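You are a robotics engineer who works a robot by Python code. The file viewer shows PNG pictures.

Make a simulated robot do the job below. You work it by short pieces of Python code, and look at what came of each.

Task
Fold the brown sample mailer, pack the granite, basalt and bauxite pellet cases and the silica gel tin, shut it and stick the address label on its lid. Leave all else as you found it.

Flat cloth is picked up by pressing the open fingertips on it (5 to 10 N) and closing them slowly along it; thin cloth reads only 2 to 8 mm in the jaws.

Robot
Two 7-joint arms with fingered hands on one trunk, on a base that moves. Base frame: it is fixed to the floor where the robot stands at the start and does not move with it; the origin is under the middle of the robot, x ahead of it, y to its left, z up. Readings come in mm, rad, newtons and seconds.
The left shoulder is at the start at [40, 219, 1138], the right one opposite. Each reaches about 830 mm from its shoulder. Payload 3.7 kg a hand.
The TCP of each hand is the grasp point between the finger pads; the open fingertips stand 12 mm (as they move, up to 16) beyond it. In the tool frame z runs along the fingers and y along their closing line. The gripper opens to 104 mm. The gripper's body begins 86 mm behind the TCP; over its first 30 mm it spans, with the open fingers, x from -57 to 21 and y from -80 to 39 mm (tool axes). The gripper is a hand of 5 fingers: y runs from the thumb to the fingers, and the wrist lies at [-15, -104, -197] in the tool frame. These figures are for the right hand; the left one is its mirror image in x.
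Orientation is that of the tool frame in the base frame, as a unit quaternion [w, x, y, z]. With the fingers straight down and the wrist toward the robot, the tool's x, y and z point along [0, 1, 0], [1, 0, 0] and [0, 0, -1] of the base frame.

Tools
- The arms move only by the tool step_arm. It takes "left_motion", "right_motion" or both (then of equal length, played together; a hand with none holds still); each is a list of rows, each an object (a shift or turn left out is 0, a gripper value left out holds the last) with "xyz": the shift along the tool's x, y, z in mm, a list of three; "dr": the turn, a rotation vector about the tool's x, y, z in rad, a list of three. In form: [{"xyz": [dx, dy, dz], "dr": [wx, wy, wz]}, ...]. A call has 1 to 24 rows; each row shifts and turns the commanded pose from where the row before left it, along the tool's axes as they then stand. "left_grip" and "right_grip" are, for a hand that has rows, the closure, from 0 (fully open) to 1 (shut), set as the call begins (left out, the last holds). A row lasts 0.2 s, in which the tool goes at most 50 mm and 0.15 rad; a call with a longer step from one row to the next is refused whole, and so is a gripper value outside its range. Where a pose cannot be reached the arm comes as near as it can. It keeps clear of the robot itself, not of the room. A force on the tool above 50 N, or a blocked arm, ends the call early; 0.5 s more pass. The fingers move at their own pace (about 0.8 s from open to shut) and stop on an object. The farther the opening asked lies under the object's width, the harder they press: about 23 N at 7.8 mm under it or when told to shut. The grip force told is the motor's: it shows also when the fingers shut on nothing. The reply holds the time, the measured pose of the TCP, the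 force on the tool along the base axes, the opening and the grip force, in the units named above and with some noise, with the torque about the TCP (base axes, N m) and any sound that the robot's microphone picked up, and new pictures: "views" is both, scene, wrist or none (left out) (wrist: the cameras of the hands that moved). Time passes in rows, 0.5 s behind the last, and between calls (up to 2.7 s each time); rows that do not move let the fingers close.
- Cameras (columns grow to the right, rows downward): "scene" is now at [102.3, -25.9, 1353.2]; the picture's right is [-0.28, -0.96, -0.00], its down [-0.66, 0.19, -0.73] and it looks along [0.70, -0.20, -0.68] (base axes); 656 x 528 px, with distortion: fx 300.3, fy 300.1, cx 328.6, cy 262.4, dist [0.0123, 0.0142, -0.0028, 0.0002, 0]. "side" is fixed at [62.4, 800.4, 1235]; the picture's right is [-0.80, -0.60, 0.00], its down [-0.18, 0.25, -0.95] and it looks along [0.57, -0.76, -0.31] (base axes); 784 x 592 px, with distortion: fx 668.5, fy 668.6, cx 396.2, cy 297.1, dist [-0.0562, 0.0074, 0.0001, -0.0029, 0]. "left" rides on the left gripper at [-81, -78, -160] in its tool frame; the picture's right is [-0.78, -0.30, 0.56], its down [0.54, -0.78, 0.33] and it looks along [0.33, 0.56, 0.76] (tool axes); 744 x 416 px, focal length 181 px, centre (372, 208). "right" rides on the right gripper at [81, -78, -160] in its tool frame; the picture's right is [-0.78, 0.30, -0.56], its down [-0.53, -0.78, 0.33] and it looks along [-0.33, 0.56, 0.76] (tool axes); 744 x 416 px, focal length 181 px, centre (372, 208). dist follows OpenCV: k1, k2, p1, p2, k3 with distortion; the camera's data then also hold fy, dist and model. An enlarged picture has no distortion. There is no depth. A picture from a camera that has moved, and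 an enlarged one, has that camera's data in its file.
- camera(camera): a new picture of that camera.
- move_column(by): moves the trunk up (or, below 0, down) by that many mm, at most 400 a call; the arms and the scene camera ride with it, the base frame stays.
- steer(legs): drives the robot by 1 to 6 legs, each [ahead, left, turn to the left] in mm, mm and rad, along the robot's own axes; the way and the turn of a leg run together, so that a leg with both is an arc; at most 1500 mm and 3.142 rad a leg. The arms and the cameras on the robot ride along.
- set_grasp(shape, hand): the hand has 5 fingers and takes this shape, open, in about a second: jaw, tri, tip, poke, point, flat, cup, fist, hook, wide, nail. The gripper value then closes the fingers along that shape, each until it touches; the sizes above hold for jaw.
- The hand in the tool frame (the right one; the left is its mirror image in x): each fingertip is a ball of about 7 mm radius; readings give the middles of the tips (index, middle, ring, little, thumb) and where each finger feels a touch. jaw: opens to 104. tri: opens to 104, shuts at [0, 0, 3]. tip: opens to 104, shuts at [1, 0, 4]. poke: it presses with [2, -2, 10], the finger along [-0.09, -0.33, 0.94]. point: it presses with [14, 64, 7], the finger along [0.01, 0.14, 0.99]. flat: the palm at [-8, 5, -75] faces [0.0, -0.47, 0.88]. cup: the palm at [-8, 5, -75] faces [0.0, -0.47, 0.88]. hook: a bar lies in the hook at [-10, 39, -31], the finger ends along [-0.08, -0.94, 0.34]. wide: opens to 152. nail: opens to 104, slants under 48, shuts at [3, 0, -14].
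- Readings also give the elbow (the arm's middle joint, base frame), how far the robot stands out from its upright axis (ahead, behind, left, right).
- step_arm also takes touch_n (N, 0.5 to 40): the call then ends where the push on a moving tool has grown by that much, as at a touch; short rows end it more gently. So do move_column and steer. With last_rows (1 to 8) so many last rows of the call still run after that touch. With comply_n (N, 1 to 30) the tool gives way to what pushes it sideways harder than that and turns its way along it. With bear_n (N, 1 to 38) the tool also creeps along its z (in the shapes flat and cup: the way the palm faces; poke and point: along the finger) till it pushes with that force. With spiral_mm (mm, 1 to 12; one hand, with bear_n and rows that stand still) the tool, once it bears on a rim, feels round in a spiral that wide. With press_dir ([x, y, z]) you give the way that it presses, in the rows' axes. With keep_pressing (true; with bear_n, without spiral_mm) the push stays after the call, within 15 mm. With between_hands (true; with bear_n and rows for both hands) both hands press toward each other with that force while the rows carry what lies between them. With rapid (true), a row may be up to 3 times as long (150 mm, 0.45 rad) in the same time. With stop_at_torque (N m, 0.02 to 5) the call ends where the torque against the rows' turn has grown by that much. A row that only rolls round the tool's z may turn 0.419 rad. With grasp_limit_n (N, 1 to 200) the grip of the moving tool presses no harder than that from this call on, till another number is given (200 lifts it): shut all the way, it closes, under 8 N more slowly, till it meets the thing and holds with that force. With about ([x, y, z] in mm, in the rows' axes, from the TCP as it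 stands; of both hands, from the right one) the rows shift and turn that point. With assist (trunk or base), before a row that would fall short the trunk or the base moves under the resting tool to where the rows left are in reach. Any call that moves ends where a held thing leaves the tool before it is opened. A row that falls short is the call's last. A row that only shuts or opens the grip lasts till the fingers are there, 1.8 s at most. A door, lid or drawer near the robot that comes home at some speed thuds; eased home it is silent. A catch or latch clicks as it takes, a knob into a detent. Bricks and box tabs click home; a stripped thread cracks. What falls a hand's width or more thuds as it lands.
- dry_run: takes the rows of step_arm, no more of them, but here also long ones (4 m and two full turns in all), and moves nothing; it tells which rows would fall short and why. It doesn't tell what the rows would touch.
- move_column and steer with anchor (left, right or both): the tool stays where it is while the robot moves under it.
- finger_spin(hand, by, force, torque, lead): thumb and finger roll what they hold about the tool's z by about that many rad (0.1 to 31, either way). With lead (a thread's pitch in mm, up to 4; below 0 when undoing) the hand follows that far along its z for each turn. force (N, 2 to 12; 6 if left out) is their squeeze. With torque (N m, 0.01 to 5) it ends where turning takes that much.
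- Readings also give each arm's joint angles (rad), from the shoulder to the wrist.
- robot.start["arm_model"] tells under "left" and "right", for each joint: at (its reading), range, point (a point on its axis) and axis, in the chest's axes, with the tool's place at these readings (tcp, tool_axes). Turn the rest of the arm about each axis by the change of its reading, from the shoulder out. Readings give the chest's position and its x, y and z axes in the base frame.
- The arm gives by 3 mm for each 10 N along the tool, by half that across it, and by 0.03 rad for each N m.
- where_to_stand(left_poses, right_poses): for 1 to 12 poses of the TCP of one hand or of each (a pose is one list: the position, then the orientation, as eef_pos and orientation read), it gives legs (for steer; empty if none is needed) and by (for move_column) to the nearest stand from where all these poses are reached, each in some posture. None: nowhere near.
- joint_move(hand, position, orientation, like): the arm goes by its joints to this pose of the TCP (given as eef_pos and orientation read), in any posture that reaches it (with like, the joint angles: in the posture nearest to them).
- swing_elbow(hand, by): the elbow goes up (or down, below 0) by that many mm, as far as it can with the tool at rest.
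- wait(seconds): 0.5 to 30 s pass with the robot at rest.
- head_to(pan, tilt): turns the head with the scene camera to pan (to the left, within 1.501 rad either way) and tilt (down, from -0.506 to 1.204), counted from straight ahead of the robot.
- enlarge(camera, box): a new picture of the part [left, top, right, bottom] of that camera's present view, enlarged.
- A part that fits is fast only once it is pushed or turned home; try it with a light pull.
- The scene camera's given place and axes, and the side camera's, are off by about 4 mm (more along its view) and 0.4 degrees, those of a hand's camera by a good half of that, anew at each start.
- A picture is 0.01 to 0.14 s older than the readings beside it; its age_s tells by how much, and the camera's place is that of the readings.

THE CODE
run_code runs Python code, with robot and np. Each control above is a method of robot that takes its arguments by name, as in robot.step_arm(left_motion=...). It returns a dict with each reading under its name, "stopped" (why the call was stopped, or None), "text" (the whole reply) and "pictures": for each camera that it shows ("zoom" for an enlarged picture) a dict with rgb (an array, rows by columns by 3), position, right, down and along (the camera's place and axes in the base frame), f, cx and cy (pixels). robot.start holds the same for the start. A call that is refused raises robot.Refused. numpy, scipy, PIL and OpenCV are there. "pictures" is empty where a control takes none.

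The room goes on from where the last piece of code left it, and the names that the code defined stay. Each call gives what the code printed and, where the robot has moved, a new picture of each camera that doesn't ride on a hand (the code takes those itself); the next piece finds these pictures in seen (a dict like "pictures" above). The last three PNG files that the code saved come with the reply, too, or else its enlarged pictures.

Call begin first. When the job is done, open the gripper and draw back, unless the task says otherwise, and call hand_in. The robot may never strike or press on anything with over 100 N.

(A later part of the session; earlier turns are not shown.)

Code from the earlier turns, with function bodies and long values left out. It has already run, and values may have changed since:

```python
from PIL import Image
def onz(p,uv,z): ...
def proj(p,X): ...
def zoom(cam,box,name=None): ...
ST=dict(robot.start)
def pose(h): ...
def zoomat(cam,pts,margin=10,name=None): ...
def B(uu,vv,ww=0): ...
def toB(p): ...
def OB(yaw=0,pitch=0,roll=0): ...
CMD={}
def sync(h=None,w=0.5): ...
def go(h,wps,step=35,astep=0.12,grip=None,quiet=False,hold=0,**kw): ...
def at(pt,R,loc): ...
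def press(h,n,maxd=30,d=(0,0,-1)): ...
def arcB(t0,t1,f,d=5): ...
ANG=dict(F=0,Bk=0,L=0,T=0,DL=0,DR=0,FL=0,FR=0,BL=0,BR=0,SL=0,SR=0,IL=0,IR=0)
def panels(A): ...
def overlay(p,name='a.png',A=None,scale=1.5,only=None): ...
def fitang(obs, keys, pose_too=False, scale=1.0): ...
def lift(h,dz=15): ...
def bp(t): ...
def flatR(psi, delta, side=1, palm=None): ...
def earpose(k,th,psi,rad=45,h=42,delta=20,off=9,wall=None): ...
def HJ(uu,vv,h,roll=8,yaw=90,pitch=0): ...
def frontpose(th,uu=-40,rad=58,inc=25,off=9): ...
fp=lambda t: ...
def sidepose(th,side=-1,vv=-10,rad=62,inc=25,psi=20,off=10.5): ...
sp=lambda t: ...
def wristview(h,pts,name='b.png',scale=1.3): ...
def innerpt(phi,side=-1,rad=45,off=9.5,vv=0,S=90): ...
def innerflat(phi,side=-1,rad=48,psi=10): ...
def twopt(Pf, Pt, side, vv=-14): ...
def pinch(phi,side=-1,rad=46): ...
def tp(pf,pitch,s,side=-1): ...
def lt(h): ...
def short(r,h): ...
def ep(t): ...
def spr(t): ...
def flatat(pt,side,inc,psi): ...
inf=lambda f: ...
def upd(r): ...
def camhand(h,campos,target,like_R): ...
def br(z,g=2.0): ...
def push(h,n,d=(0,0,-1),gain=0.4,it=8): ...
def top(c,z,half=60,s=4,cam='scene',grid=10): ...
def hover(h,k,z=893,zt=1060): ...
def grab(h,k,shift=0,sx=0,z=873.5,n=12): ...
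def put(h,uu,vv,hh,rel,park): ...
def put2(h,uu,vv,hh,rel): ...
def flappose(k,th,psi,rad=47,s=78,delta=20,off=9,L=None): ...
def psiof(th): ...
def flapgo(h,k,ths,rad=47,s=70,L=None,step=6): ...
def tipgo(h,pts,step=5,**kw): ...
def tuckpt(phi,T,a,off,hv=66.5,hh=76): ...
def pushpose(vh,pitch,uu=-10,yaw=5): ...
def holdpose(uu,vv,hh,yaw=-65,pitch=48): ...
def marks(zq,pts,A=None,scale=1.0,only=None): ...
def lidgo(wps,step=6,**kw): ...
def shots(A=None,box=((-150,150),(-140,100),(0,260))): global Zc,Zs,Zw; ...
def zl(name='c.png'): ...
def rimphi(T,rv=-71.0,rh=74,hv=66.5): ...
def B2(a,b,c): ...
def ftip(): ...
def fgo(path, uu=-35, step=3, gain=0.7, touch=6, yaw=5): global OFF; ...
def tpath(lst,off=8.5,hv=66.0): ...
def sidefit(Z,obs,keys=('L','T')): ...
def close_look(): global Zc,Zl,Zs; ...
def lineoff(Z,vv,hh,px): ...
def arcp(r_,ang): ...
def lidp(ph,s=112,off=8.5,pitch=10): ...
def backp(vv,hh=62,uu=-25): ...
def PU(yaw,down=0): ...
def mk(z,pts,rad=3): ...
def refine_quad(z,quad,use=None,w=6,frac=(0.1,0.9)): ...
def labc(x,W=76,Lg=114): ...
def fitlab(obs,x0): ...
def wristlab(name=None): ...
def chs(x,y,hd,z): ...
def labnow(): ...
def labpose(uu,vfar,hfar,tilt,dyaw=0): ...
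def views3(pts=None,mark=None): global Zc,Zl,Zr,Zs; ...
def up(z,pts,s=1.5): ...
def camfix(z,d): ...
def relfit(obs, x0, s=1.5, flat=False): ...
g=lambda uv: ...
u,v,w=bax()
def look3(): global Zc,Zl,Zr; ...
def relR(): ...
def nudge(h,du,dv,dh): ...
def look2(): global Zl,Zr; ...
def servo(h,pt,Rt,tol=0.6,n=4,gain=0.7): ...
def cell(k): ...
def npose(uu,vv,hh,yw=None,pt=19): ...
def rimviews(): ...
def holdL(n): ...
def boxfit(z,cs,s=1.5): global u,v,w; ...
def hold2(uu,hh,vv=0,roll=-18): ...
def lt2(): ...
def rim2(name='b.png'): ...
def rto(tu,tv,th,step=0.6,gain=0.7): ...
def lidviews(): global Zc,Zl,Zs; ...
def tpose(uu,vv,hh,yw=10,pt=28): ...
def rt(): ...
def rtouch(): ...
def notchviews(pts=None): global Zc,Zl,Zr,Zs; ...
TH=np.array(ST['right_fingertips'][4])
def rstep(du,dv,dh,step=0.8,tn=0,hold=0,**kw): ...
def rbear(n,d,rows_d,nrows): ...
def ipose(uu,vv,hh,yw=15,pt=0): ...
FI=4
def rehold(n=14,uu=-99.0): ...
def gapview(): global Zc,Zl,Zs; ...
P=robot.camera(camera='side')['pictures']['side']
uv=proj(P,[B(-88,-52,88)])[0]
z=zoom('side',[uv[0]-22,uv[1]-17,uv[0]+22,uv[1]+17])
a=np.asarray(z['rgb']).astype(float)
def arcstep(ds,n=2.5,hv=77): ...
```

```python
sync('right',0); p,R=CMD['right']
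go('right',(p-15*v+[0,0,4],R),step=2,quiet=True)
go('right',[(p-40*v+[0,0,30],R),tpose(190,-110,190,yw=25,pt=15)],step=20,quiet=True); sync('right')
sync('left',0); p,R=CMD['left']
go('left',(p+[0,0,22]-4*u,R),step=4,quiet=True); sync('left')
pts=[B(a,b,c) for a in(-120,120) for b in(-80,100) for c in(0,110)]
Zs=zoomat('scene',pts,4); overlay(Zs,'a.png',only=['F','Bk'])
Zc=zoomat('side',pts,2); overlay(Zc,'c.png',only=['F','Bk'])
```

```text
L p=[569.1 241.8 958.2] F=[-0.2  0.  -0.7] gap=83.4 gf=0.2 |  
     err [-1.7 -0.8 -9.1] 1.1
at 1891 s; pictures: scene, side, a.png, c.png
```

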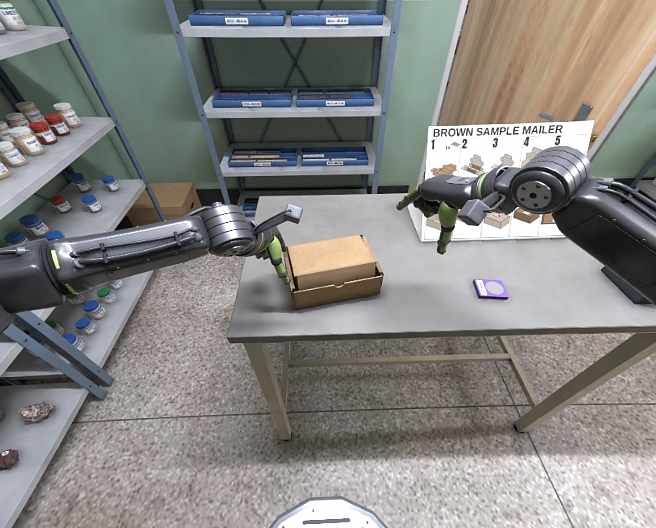

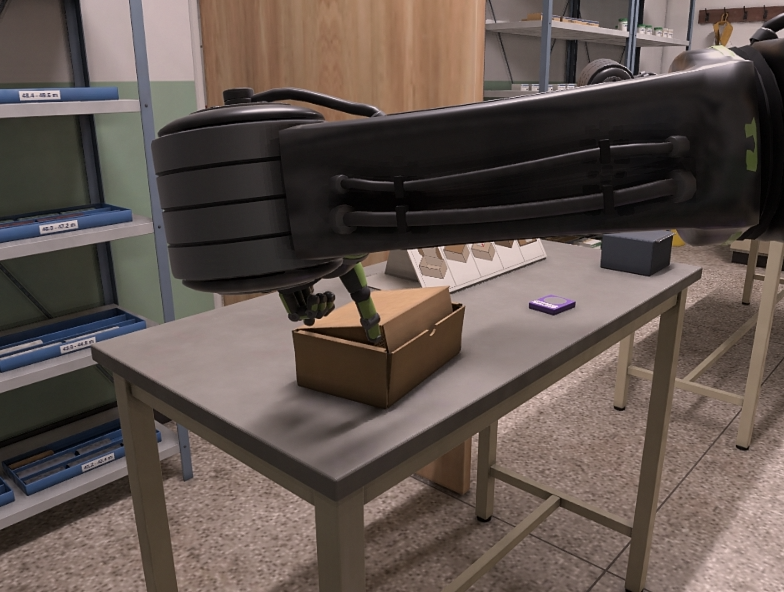

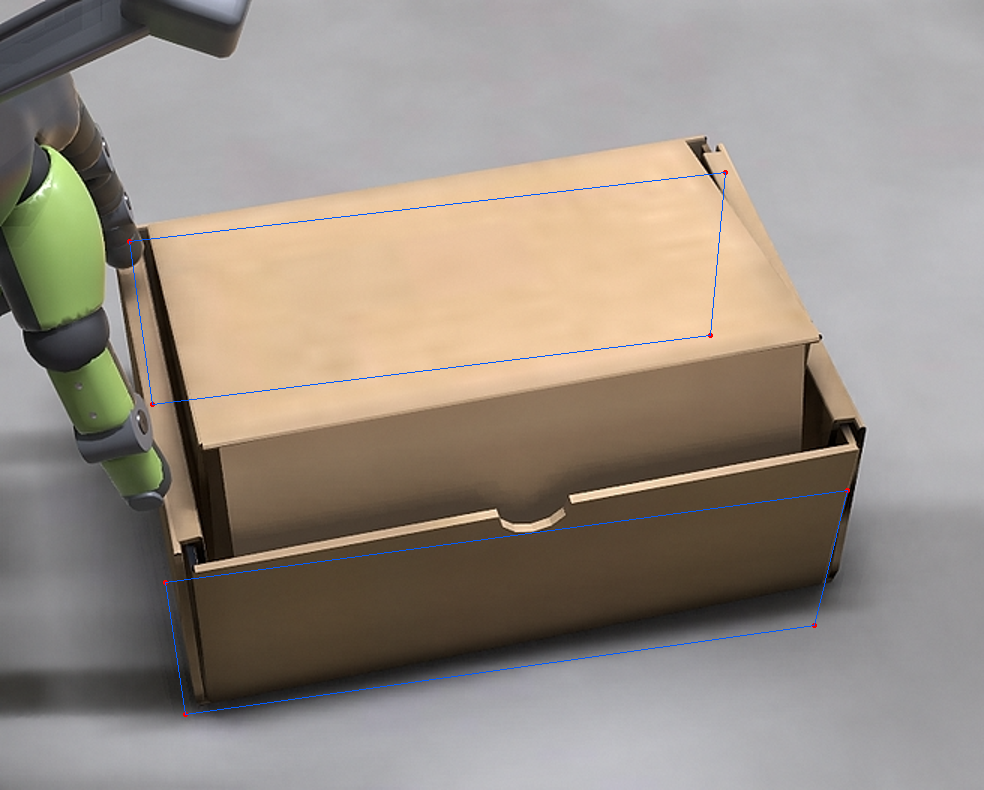

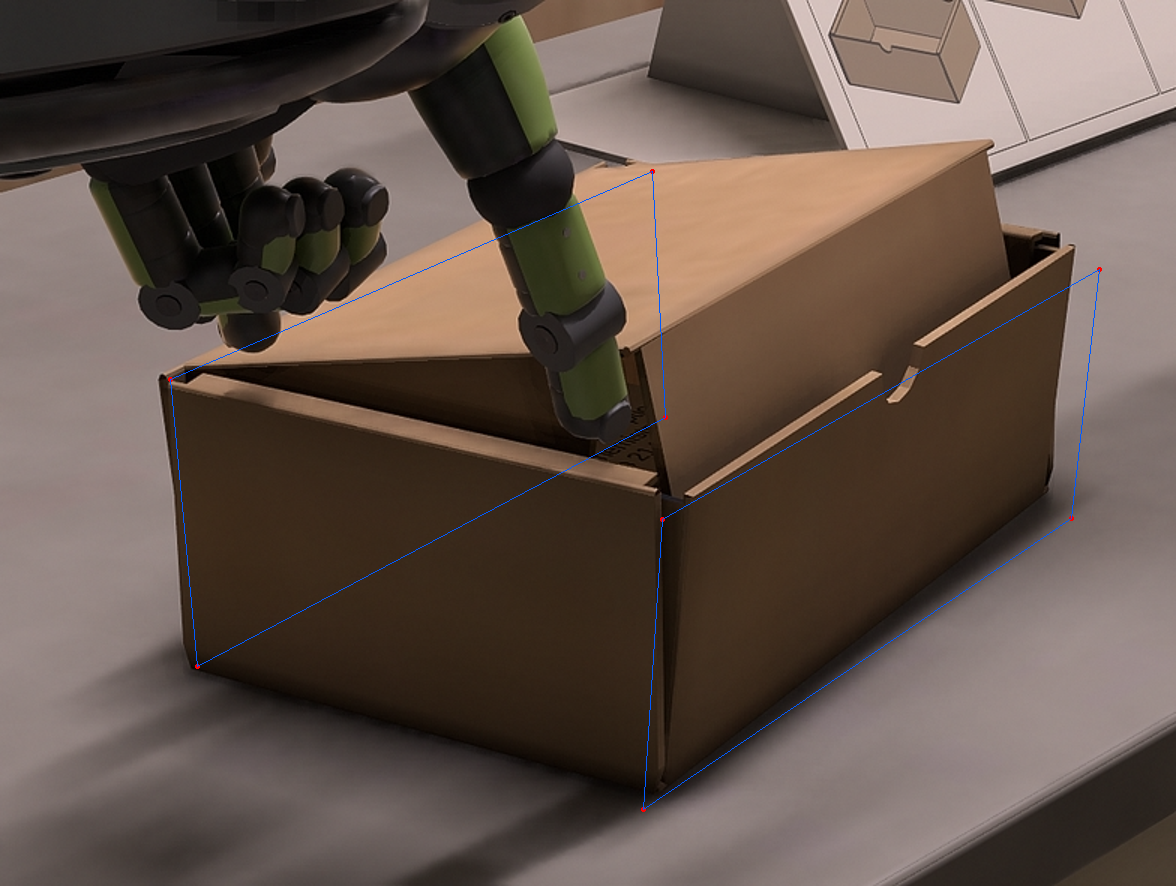

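```python
boxfit(Zs,{'FL':(176,554),'FR':(865,429),'BR':(724,145)})
ANG['L']=80
fitang([(Zs,(196,568),'F',1),(Zs,(855,448),'F',2),(Zs,(203,448),'L',1),(Zs,(818,342),'L',2),(Zs,(706,140),'Bk',2)],['F','Bk','L'],scale=1.5)
P=panels(ANG); print({k:np.round(toB(P[k][1]),1) for k in('F','Bk','L')})
def rehold(n=14,uu=-100.0,first=True):
    if first:
        sync('left',0); p,R=CMD['left']
        go('left',(p+[0,0,20]-3*u,R),step=4,quiet=True)
    sync('left')
    go('left',[hold2(uu-1,92,roll=-22)],step=3,astep=0.03,quiet=True); sync('left')
    e=np.array([uu+3,0.5])-lt2().mean(0)[:2]; p,R=CMD['left']
    go('left',(p+e[0]*u+e[1]*v,R),step=2,quiet=True); p,R=CMD['left']
    go('left',(p+[0,0,-14],R),step=1,touch_n=2,quiet=True)
    holdL(n); upd(robot.wait(seconds=1.5)); print(lt2().ravel(),ST['left_mean force'],ST.get('left_touch'))
rehold(13,-99.7,first=False)
sync('right')
go('right',[tpose(60,-100,150,yw=6,pt=20),tpose(-15,-82,100,yw=6,pt=20)],step=15,quiet=True); sync('right')
t=rt(); rstep(-15-t[0],-72-t[1],88-t[2],step=2)
notchviews([B(a,b,c) for a in(-50,30) for b in(-85,-20) for c in(60,150)]); rim2()
```

```text
[10.1 -3.   3.7] [-1.5  0.2  1.6 -1.2 -0.   0.6] {'c': array([582.483, 139.617, 860.   ]), 'yaw': np.float64(6.552485030156461)}
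{'F': 85.4, 'Bk': 84.6, 'L': 83.5} res [-1.6  0.6  1.4 -1.   1.2  0.7  1.3 -0.8  0.5 -1.6] 
{'F': array([-100.5,  -72.3,   73.8]), 'Bk': array([-100.5,   73.5,   75.7]), 'L': array([-92. , -53.7, 102.6])}
L p=[572.9 237.3 947.8] F=[-0.3  0.6  0.2] gap=83.4 gf=0.0 |  left_touch: [-, -, -, -, [2.8, -54.3, 10.3]] / stopped in row 12 (left hand): the force on the tool changed by as much as was asked; the commanded pose now lies on the row's line, as far along as the tool got
     err [-0.2  0.1  6.5] 0.0
holder [-97.   51.1  82.5] [-0.55, 1.95, 11.02]
[-96.7  52.4  82.4 -96.9 -47.6  83. ] [-1.49, 2.42, 13.59] [[1.9, 54.7, 10.3], None, None, None, [2.8, -56.4, 9.9]]
tip [-14.1 -72.1  89.1] F(uvh) [-0.   0.3  0. ] touch None | holder [-98.   49.8  83.3 -98.8 -46.   85.7] [-1.   1.3 13. ]
at 1908 s; pictures: scene, side, a.png, b.png
```

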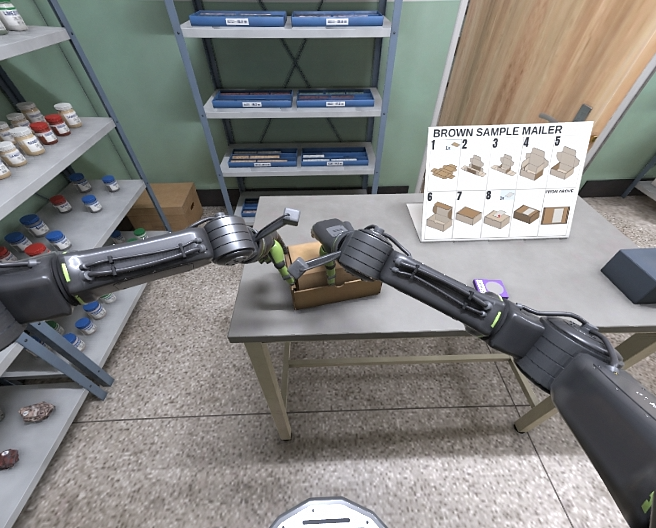

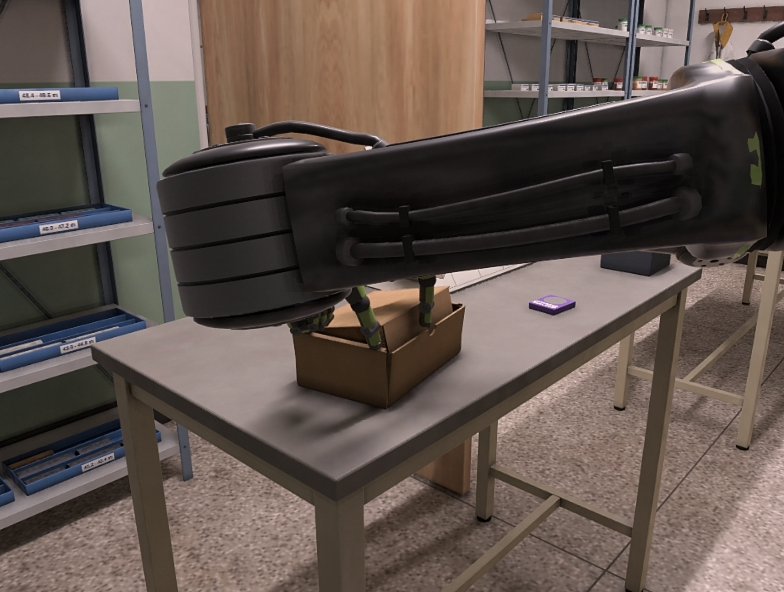

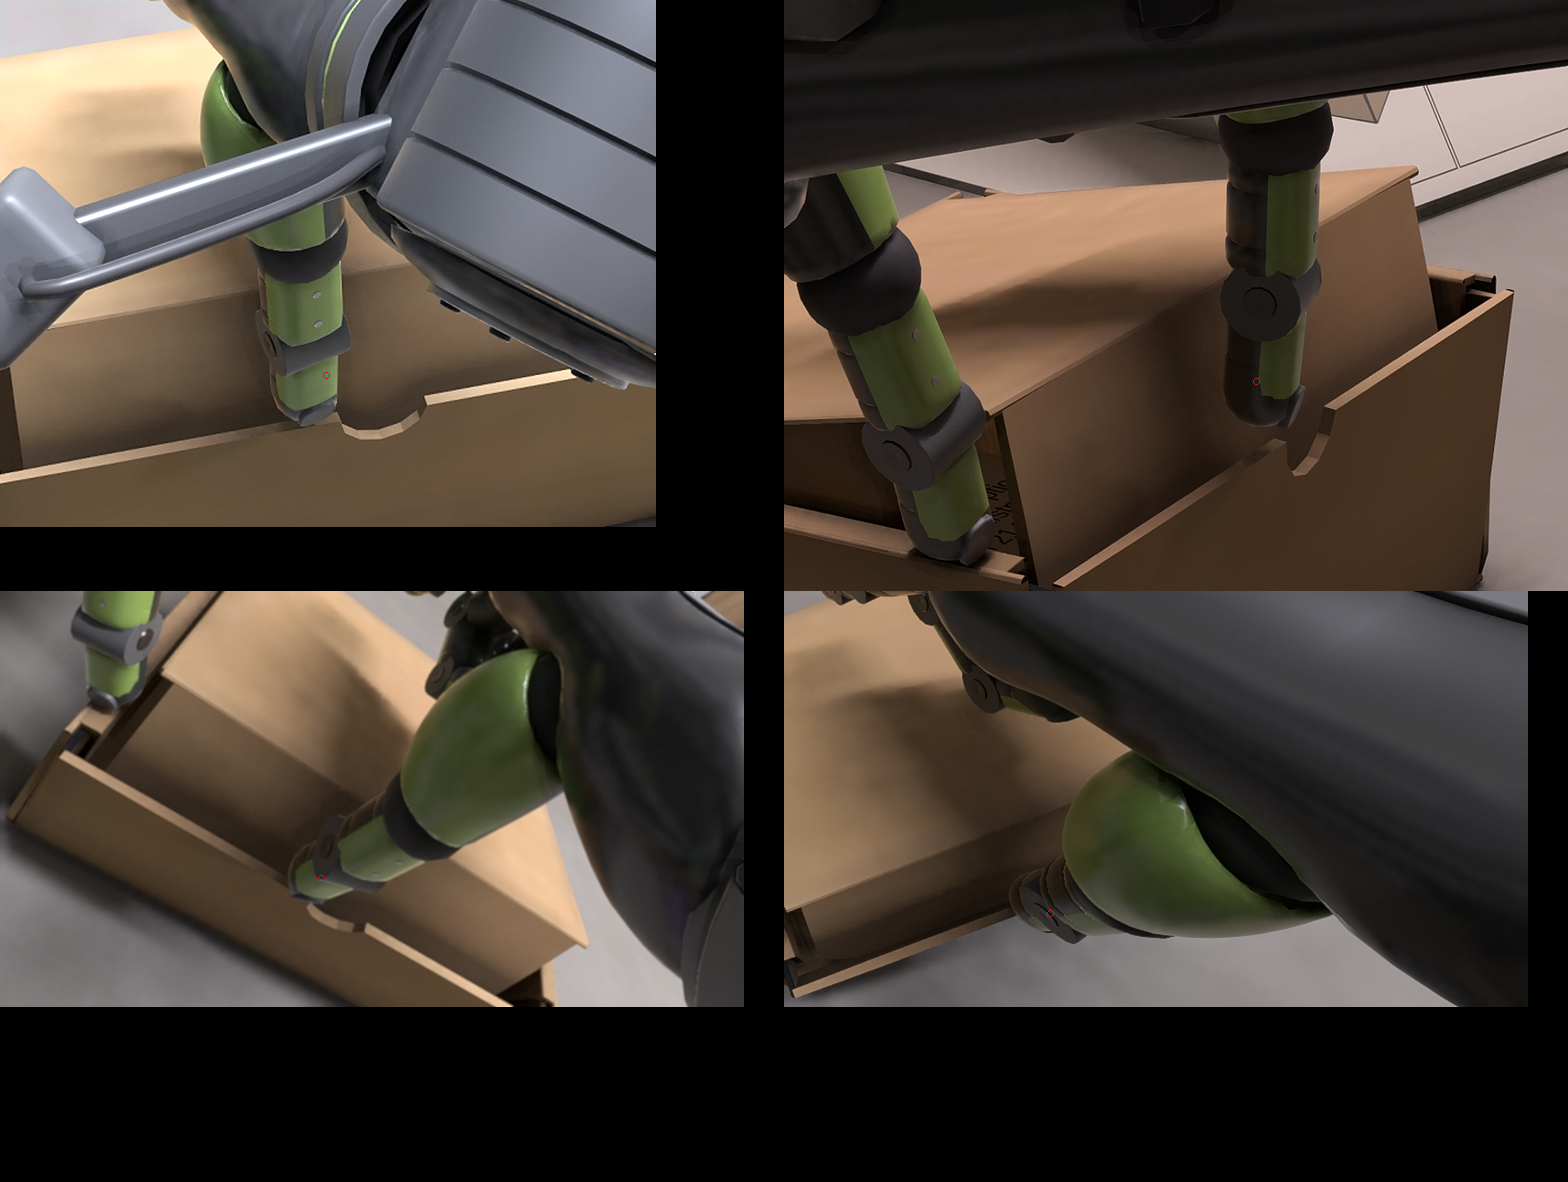

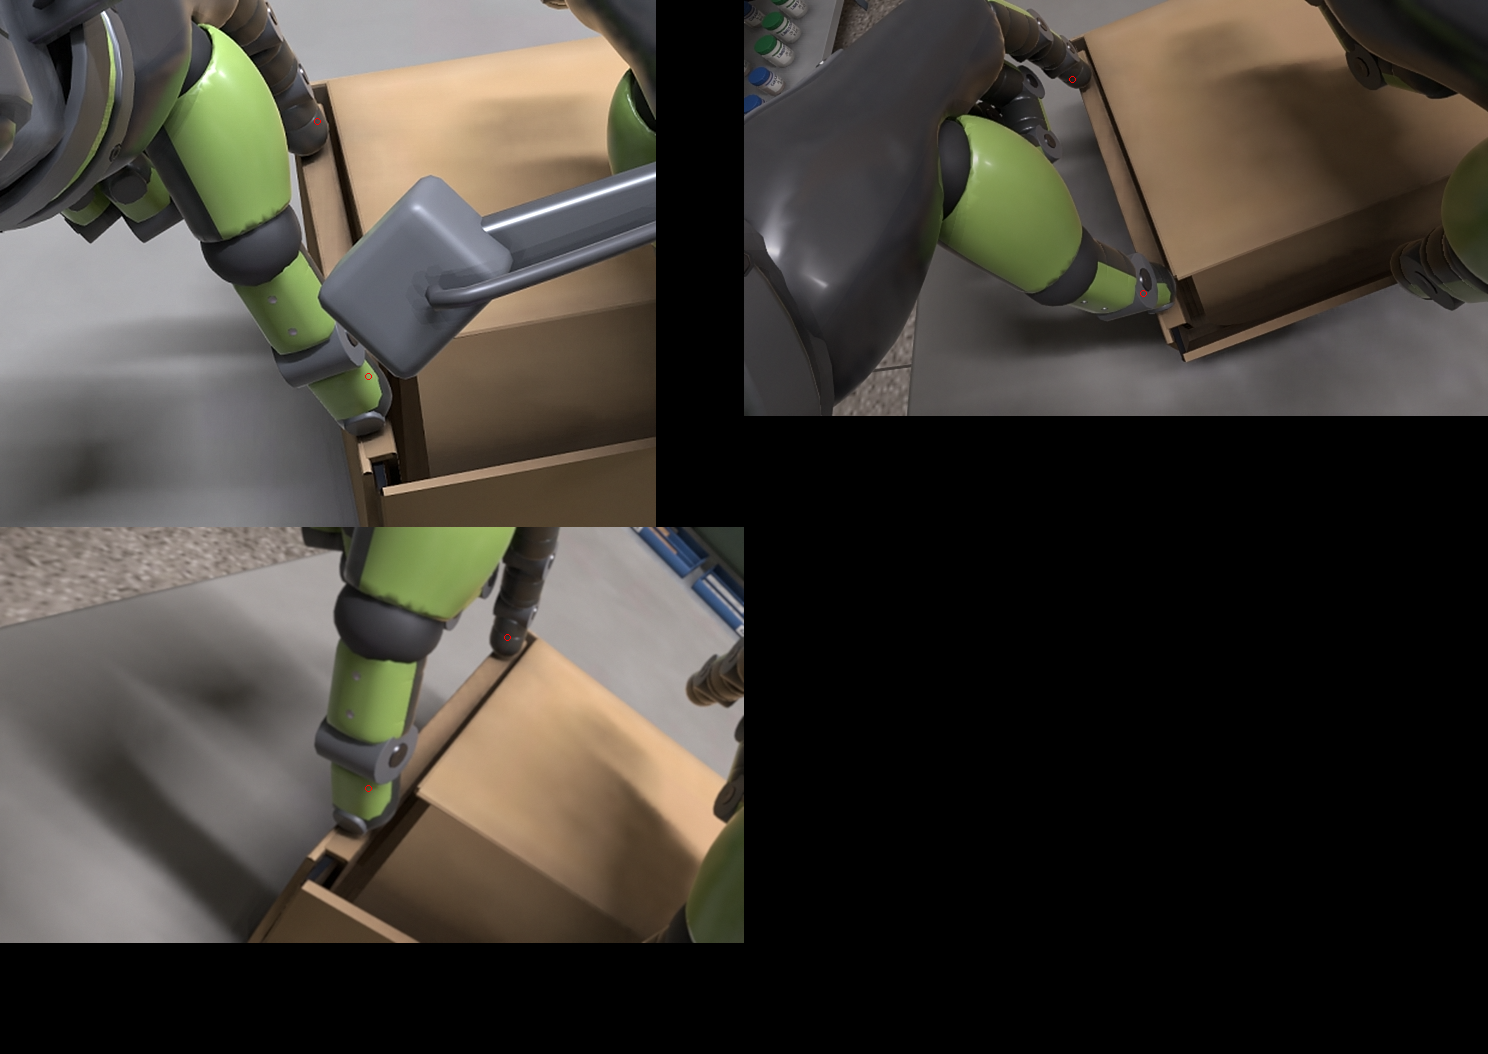

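```python
p,R=CMD['right']; tp_=p+R@TH
go('right',at(tp_,OB(6,42),TH),step=6,astep=0.05,quiet=True); sync('right')
t=rt(); rstep(-12-t[0],-64-t[1],84-t[2],step=1.5)
for k in range(8):
    F=np.array(ST['right_mean force'])
    if F@v<-2.7 or rt()[1]>-52: break
    rstep(0,1.8,0.4,step=0.8)
notchviews([B(a,b,c) for a in(-50,30) for b in(-85,-20) for c in(60,150)])
```

```text
tip [-11.8 -63.   83.6] F(uvh) [-0.1  0.3  0.3] touch None | holder [-97.3  53.1  82.6 -96.4 -46.3  82.9] [-0.8  1.6 12.9]
tip [-13.8 -63.3  83.3] F(uvh) [-0.1 -0.3  0.2] touch [(4, [0.0, 7.3, -1.1])] | holder [-97.2  52.9  82.5 -96.1 -46.   83.5] [-0.6  1.7 12.8]
tip [-12.  -61.5  86.1] F(uvh) [ 0.2 -3.3  0.1] touch [(4, [1.0, 6.4, -1.2])] | holder [-97.4  52.7  82.6 -97.3 -45.5  83.4] [-0.3  1.6 12.6]
at 1918 s; pictures: scene, side, a.png
```

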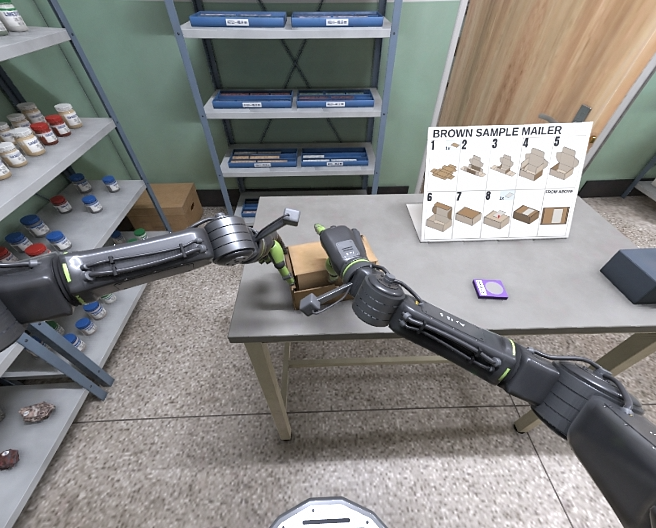

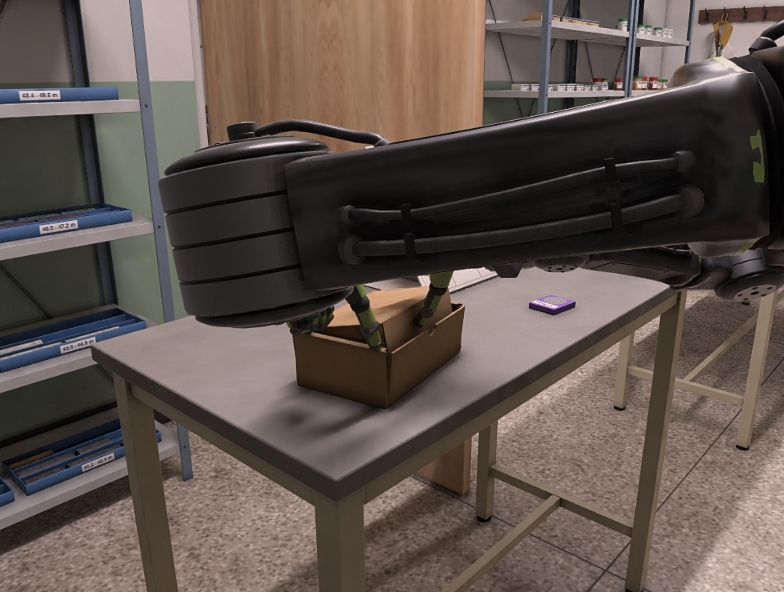

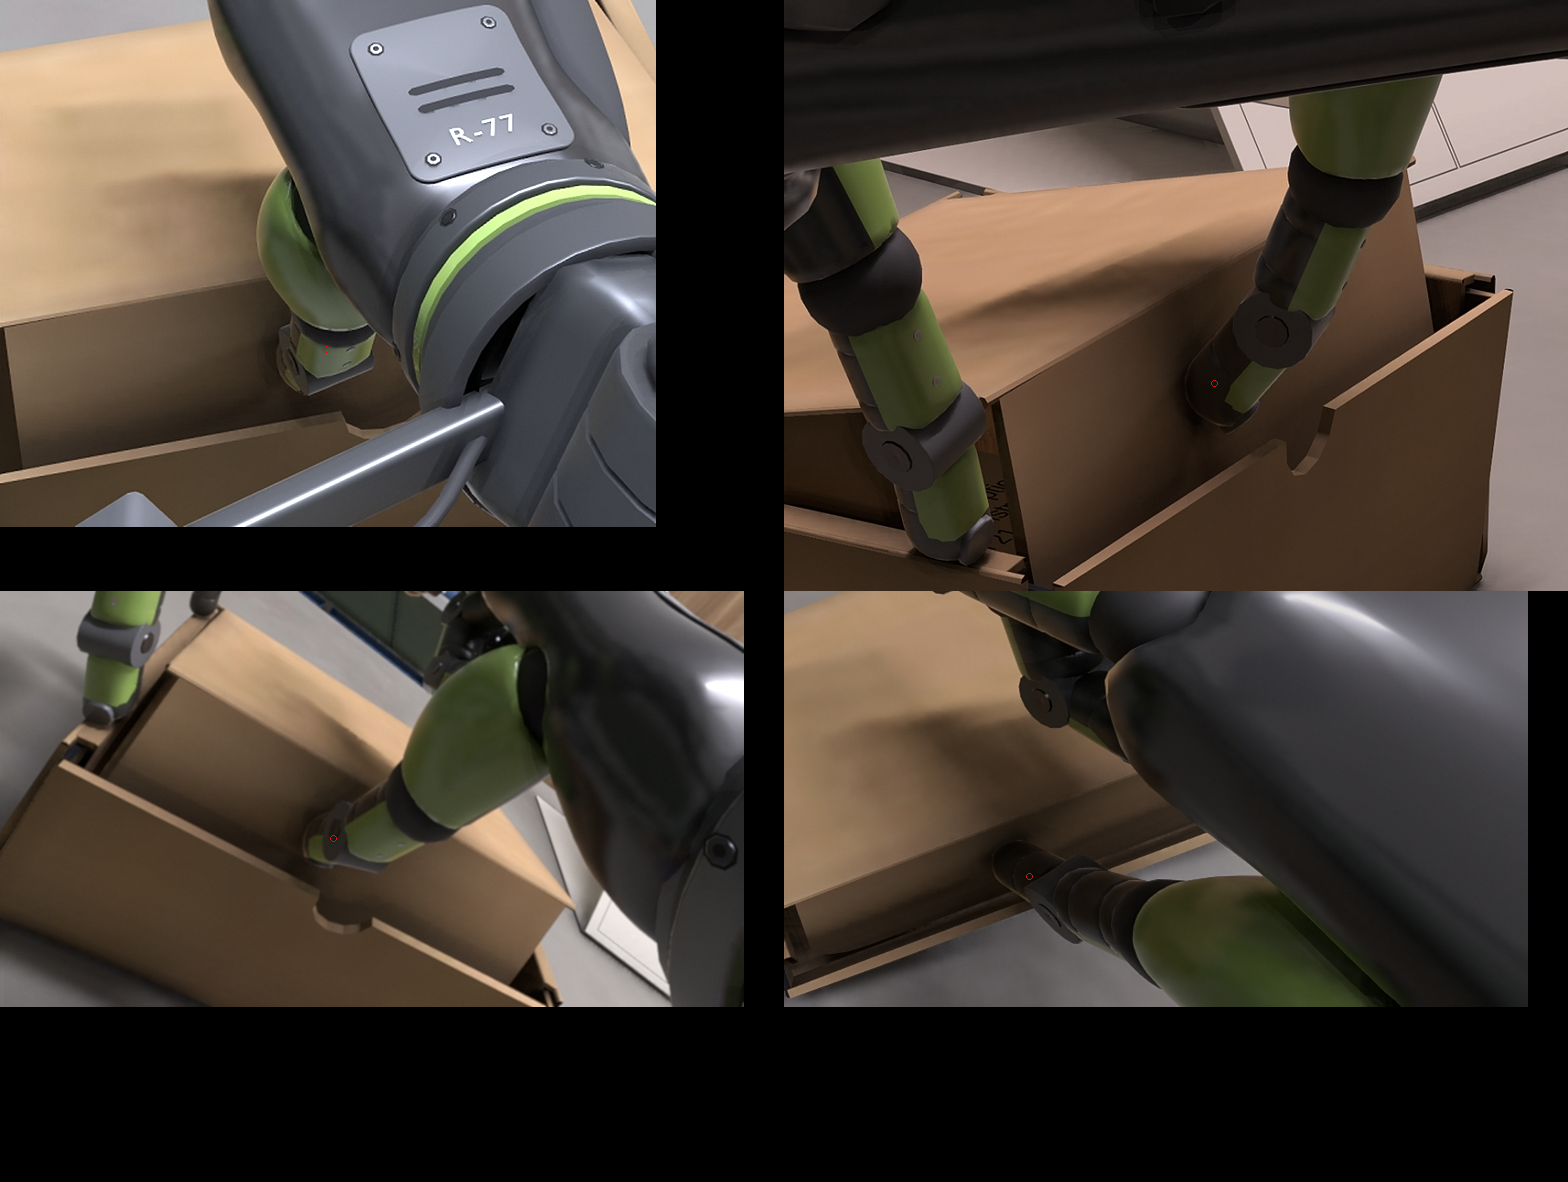

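```python
print(TH, FI, rt(), rtouch(), lt2())
notchviews(); gapview()
```

```text
[ -0.1 -59.7   1.7] 4 [-12.  -61.5  86.1] [(4, [1.0, 6.4, -1.2])] [[-97.4  52.7  82.6]
 [-97.3 -45.5  83.4]]
at 1925 s; pictures: a.png, b.png
```

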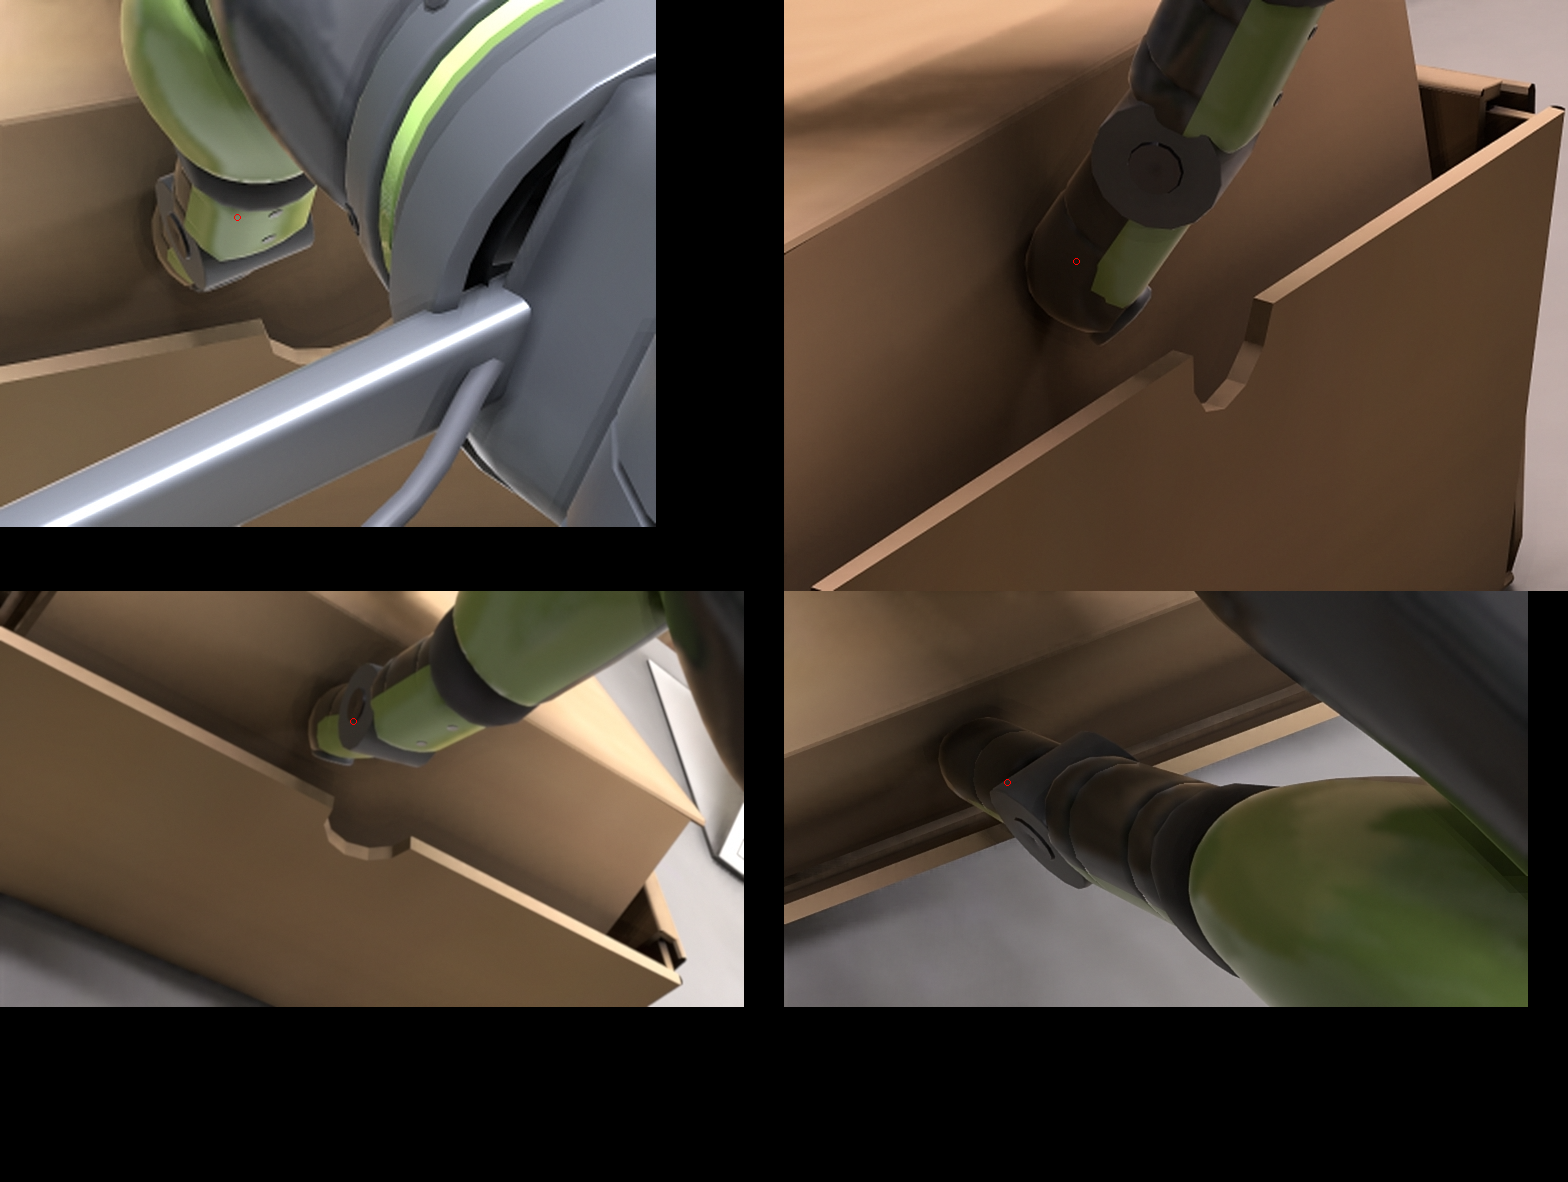

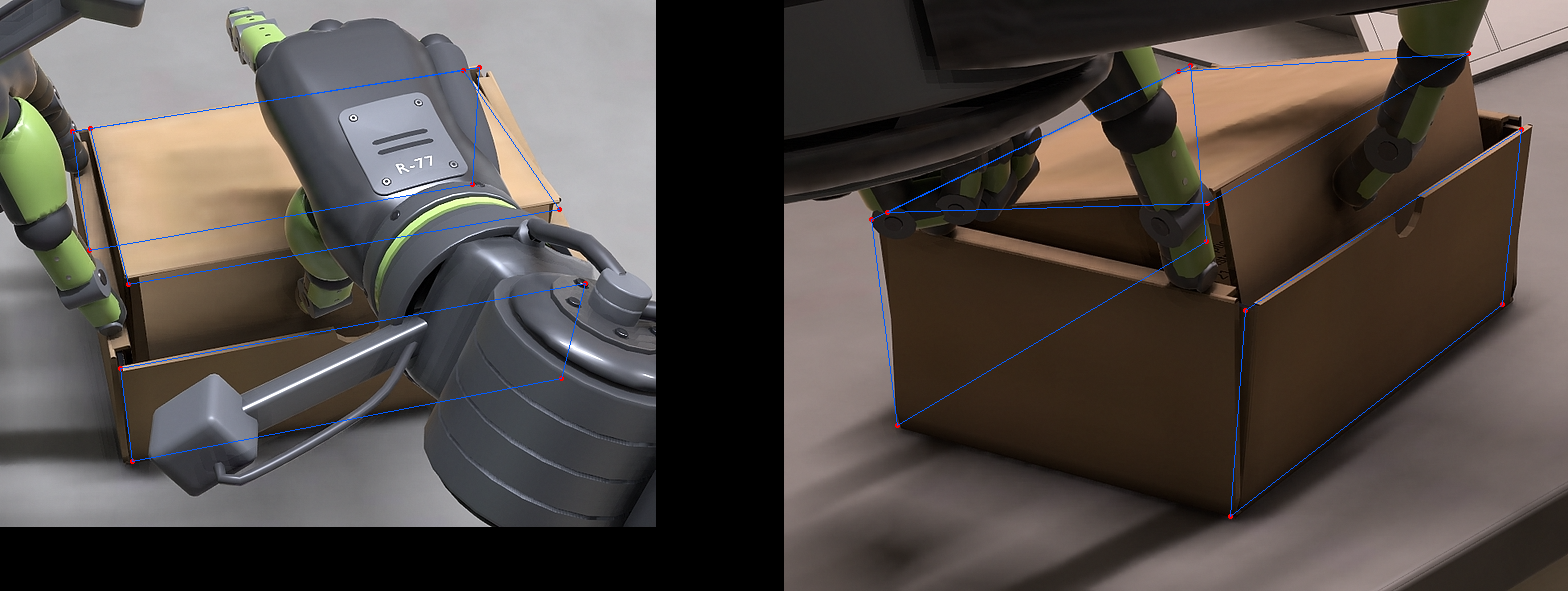

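```python
print(toB(CMD['right'][0]),toB(pose('right')[0]))
for k in range(5):
    fr=arcstep(3.0,n=3.0)
notchviews([B(a,b,c) for a in(-40,40) for b in(-90,-30) for c in(60,135)]); gapview()
```

```text
[-16.249 -17.006 125.6  ] [-16.65  -18.907 124.7  ]
tip [-12.6 -60.7  90.5] F(uvh) [ 1.1 -1.9  0.1] touch [(4, [-0.3, 6.0, -1.4])] | holder [-97.6  50.1  82.2 -96.1 -45.2  84.5] [-2.1  3.1 12.9]
tip [-13.7 -58.2  92.9] F(uvh) [ 1.2 -1.9 -0.2] touch [(4, [-0.5, 6.2, -0.8])] | holder [-97.3  50.6  82.5 -95.5 -45.2  83.6] [-1.3  2.5 12.6]
tip [-12.5 -59.4  95. ] F(uvh) [ 0.3 -1.8  0.6] touch [(4, [0.7, 6.5, -0.8])] | holder [-97.1  52.9  82.2 -95.5 -44.5  83. ] [ 0.3  1.8 12.5]
tip [-13.1 -58.   99.5] F(uvh) [ 0.6 -2.9  0.4] touch [(4, [0.7, 5.6, -2.1])] | holder [-97.5  52.   82.3 -96.  -43.7  83.4] [ 1.8  2.4 13.1]
tip [-12.8 -56.8 101. ] F(uvh) [ 0.6 -3.4  0.4] touch [(4, [0.6, 5.4, -2.5])] | holder [-98.6  50.4  82.3 -98.3 -46.4  83.5] [ 2.2  1.8 12.4]
at 1943 s; pictures: scene, side, a.png, b.png
```

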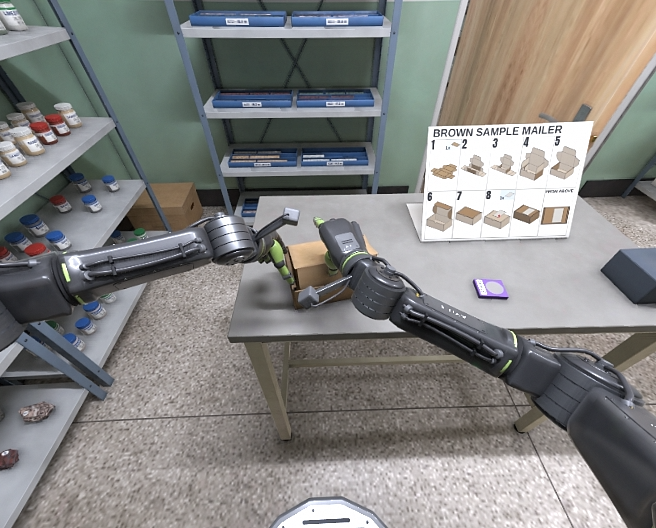

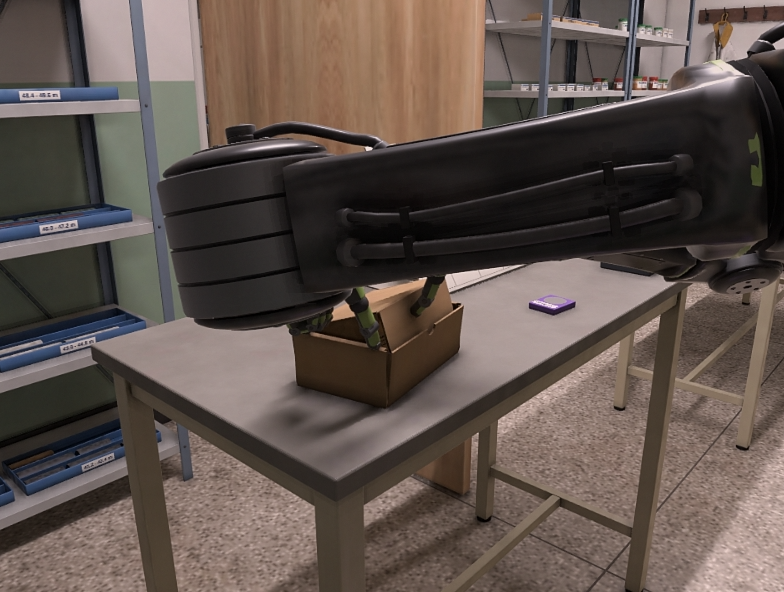

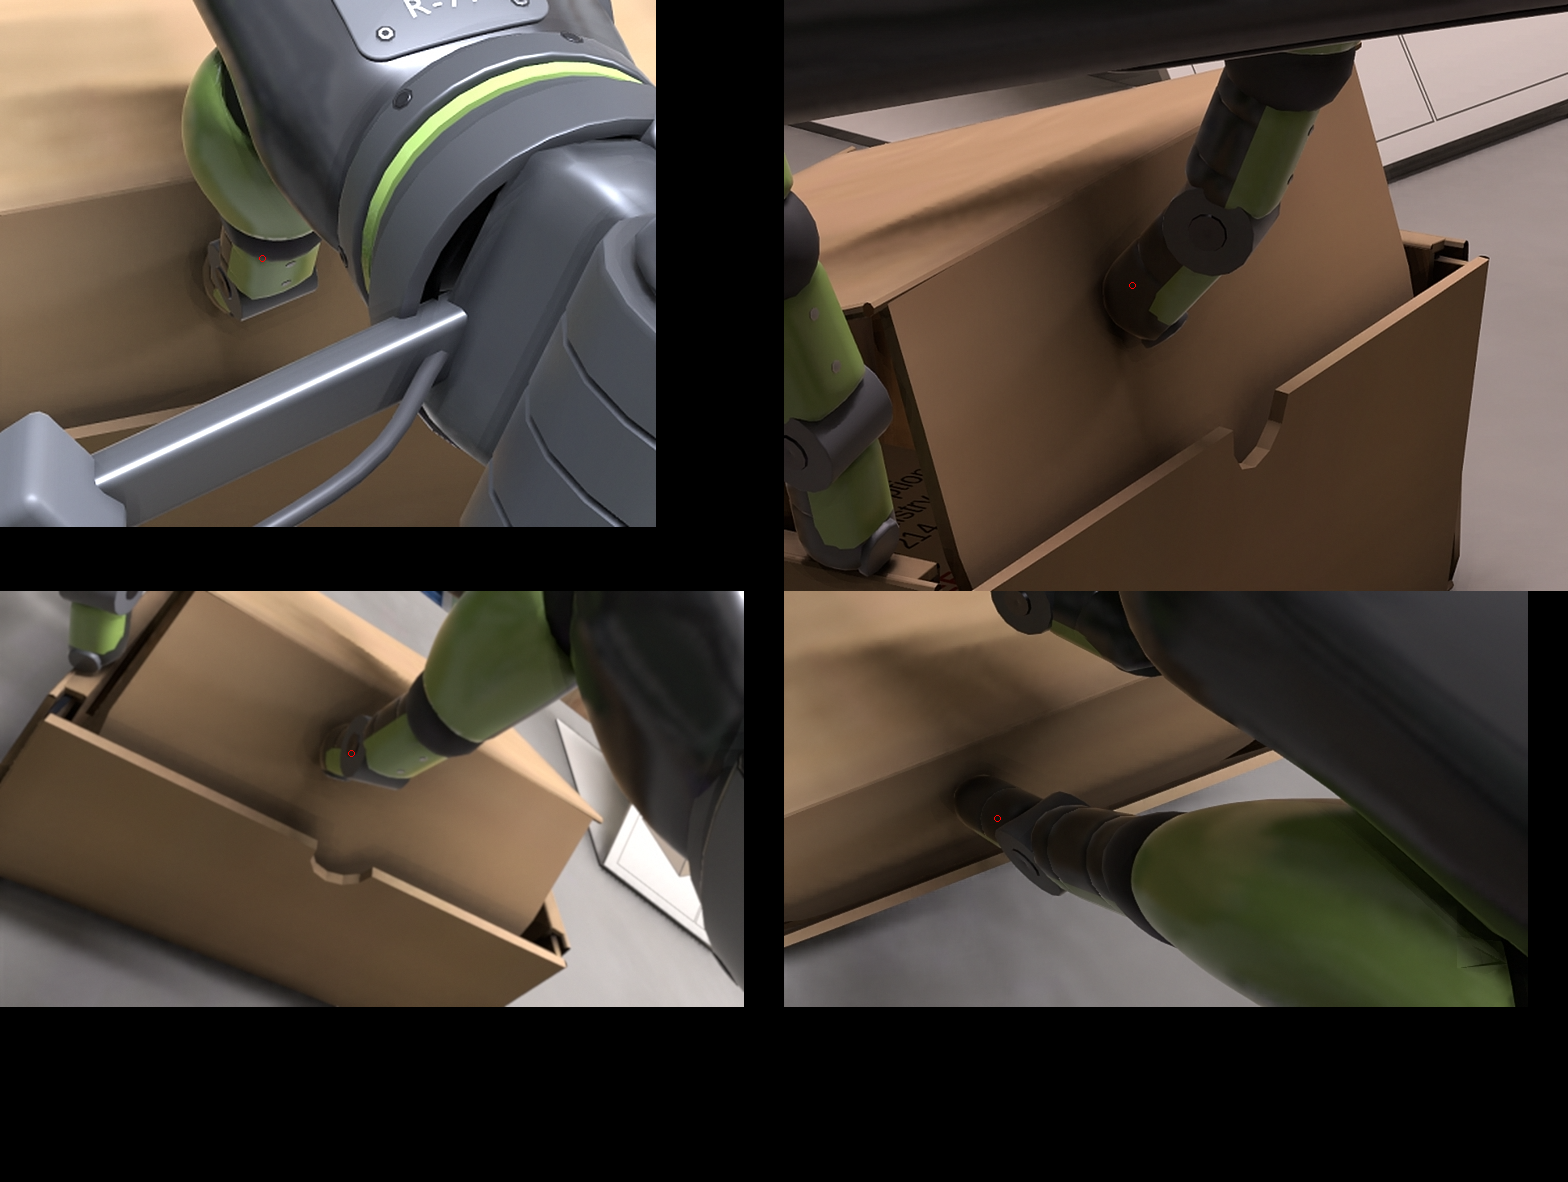

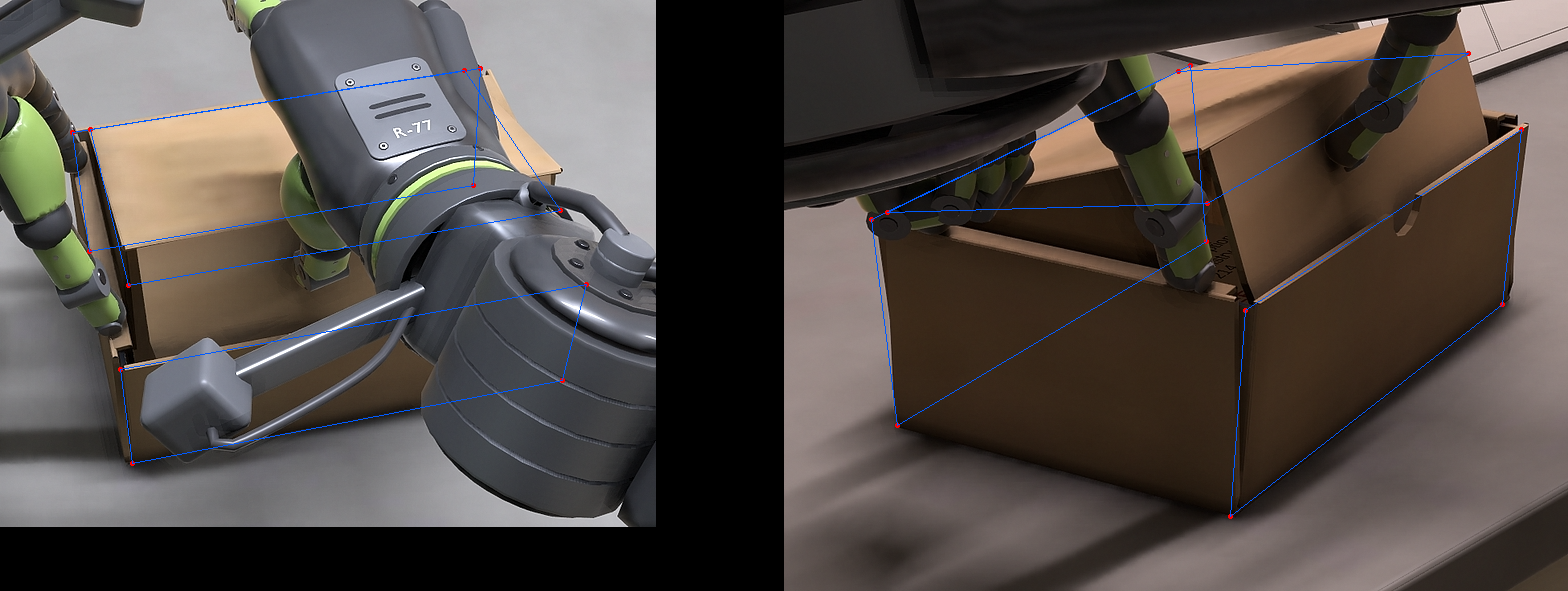

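```python
for k in range(7):
    fr=arcstep(3.2,n=2.8)
    if fr>5: break
notchviews([B(a,b,c) for a in(-60,60) for b in(-90,-10) for c in(60,160)]); gapview()
```

```text
tip [-12.4 -57.  104.3] F(uvh) [ 0.4 -2.7  0.2] touch [(4, [-1.4, 6.1, -1.3])] | holder [-99.3  51.1  83.  -98.5 -46.6  83.6] [ 1.8  1.9 13. ]
tip [-13.7 -54.4 108.3] F(uvh) [ 0.6 -2.3  0.3] touch [(4, [0.8, 5.5, -3.4])] | holder [-97.7  52.8  81.3 -98.7 -45.9  83.2] [ 0.9  2.  12.1]
tip [-13.3 -54.4 109.9] F(uvh) [ 0.7 -2.5  0.8] touch [(4, [-0.8, 5.5, -1.4])] | holder [-98.4  52.2  82.  -98.5 -46.8  82.9] [ 0.7  1.7 12.4]
tip [-14.2 -52.9 112.2] F(uvh) [ 0.3 -3.3  0.4] touch [(4, [0.1, 5.0, -1.9])] | holder [-97.6  52.4  82.2 -99.3 -46.9  83.5] [ 0.4  1.9 12.5]
tip [-14.7 -51.9 117.4] F(uvh) [ 0.6 -1.8 -0.1] touch [(4, [1.2, 6.5, -2.2])] | holder [-98.2  52.5  82.1 -98.7 -46.4  83. ] [ 0.4  3.  12.6]
tip [-15.6 -51.9 119.3] F(uvh) [ 1.  -2.8  1. ] touch [(4, [0.8, 5.9, -1.8])] | holder [-98.1  52.2  82.1 -98.6 -46.7  83. ] [-0.   2.5 13. ]
tip [-14.3 -50.5 121.9] F(uvh) [ 0.5 -2.1  0.8] touch [(4, [0.4, 5.4, -1.5])] | holder [-98.1  52.1  82.  -98.6 -46.8  82.9] [-0.2  2.  13.1]
at 1965 s; pictures: scene, side, a.png, b.png
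```

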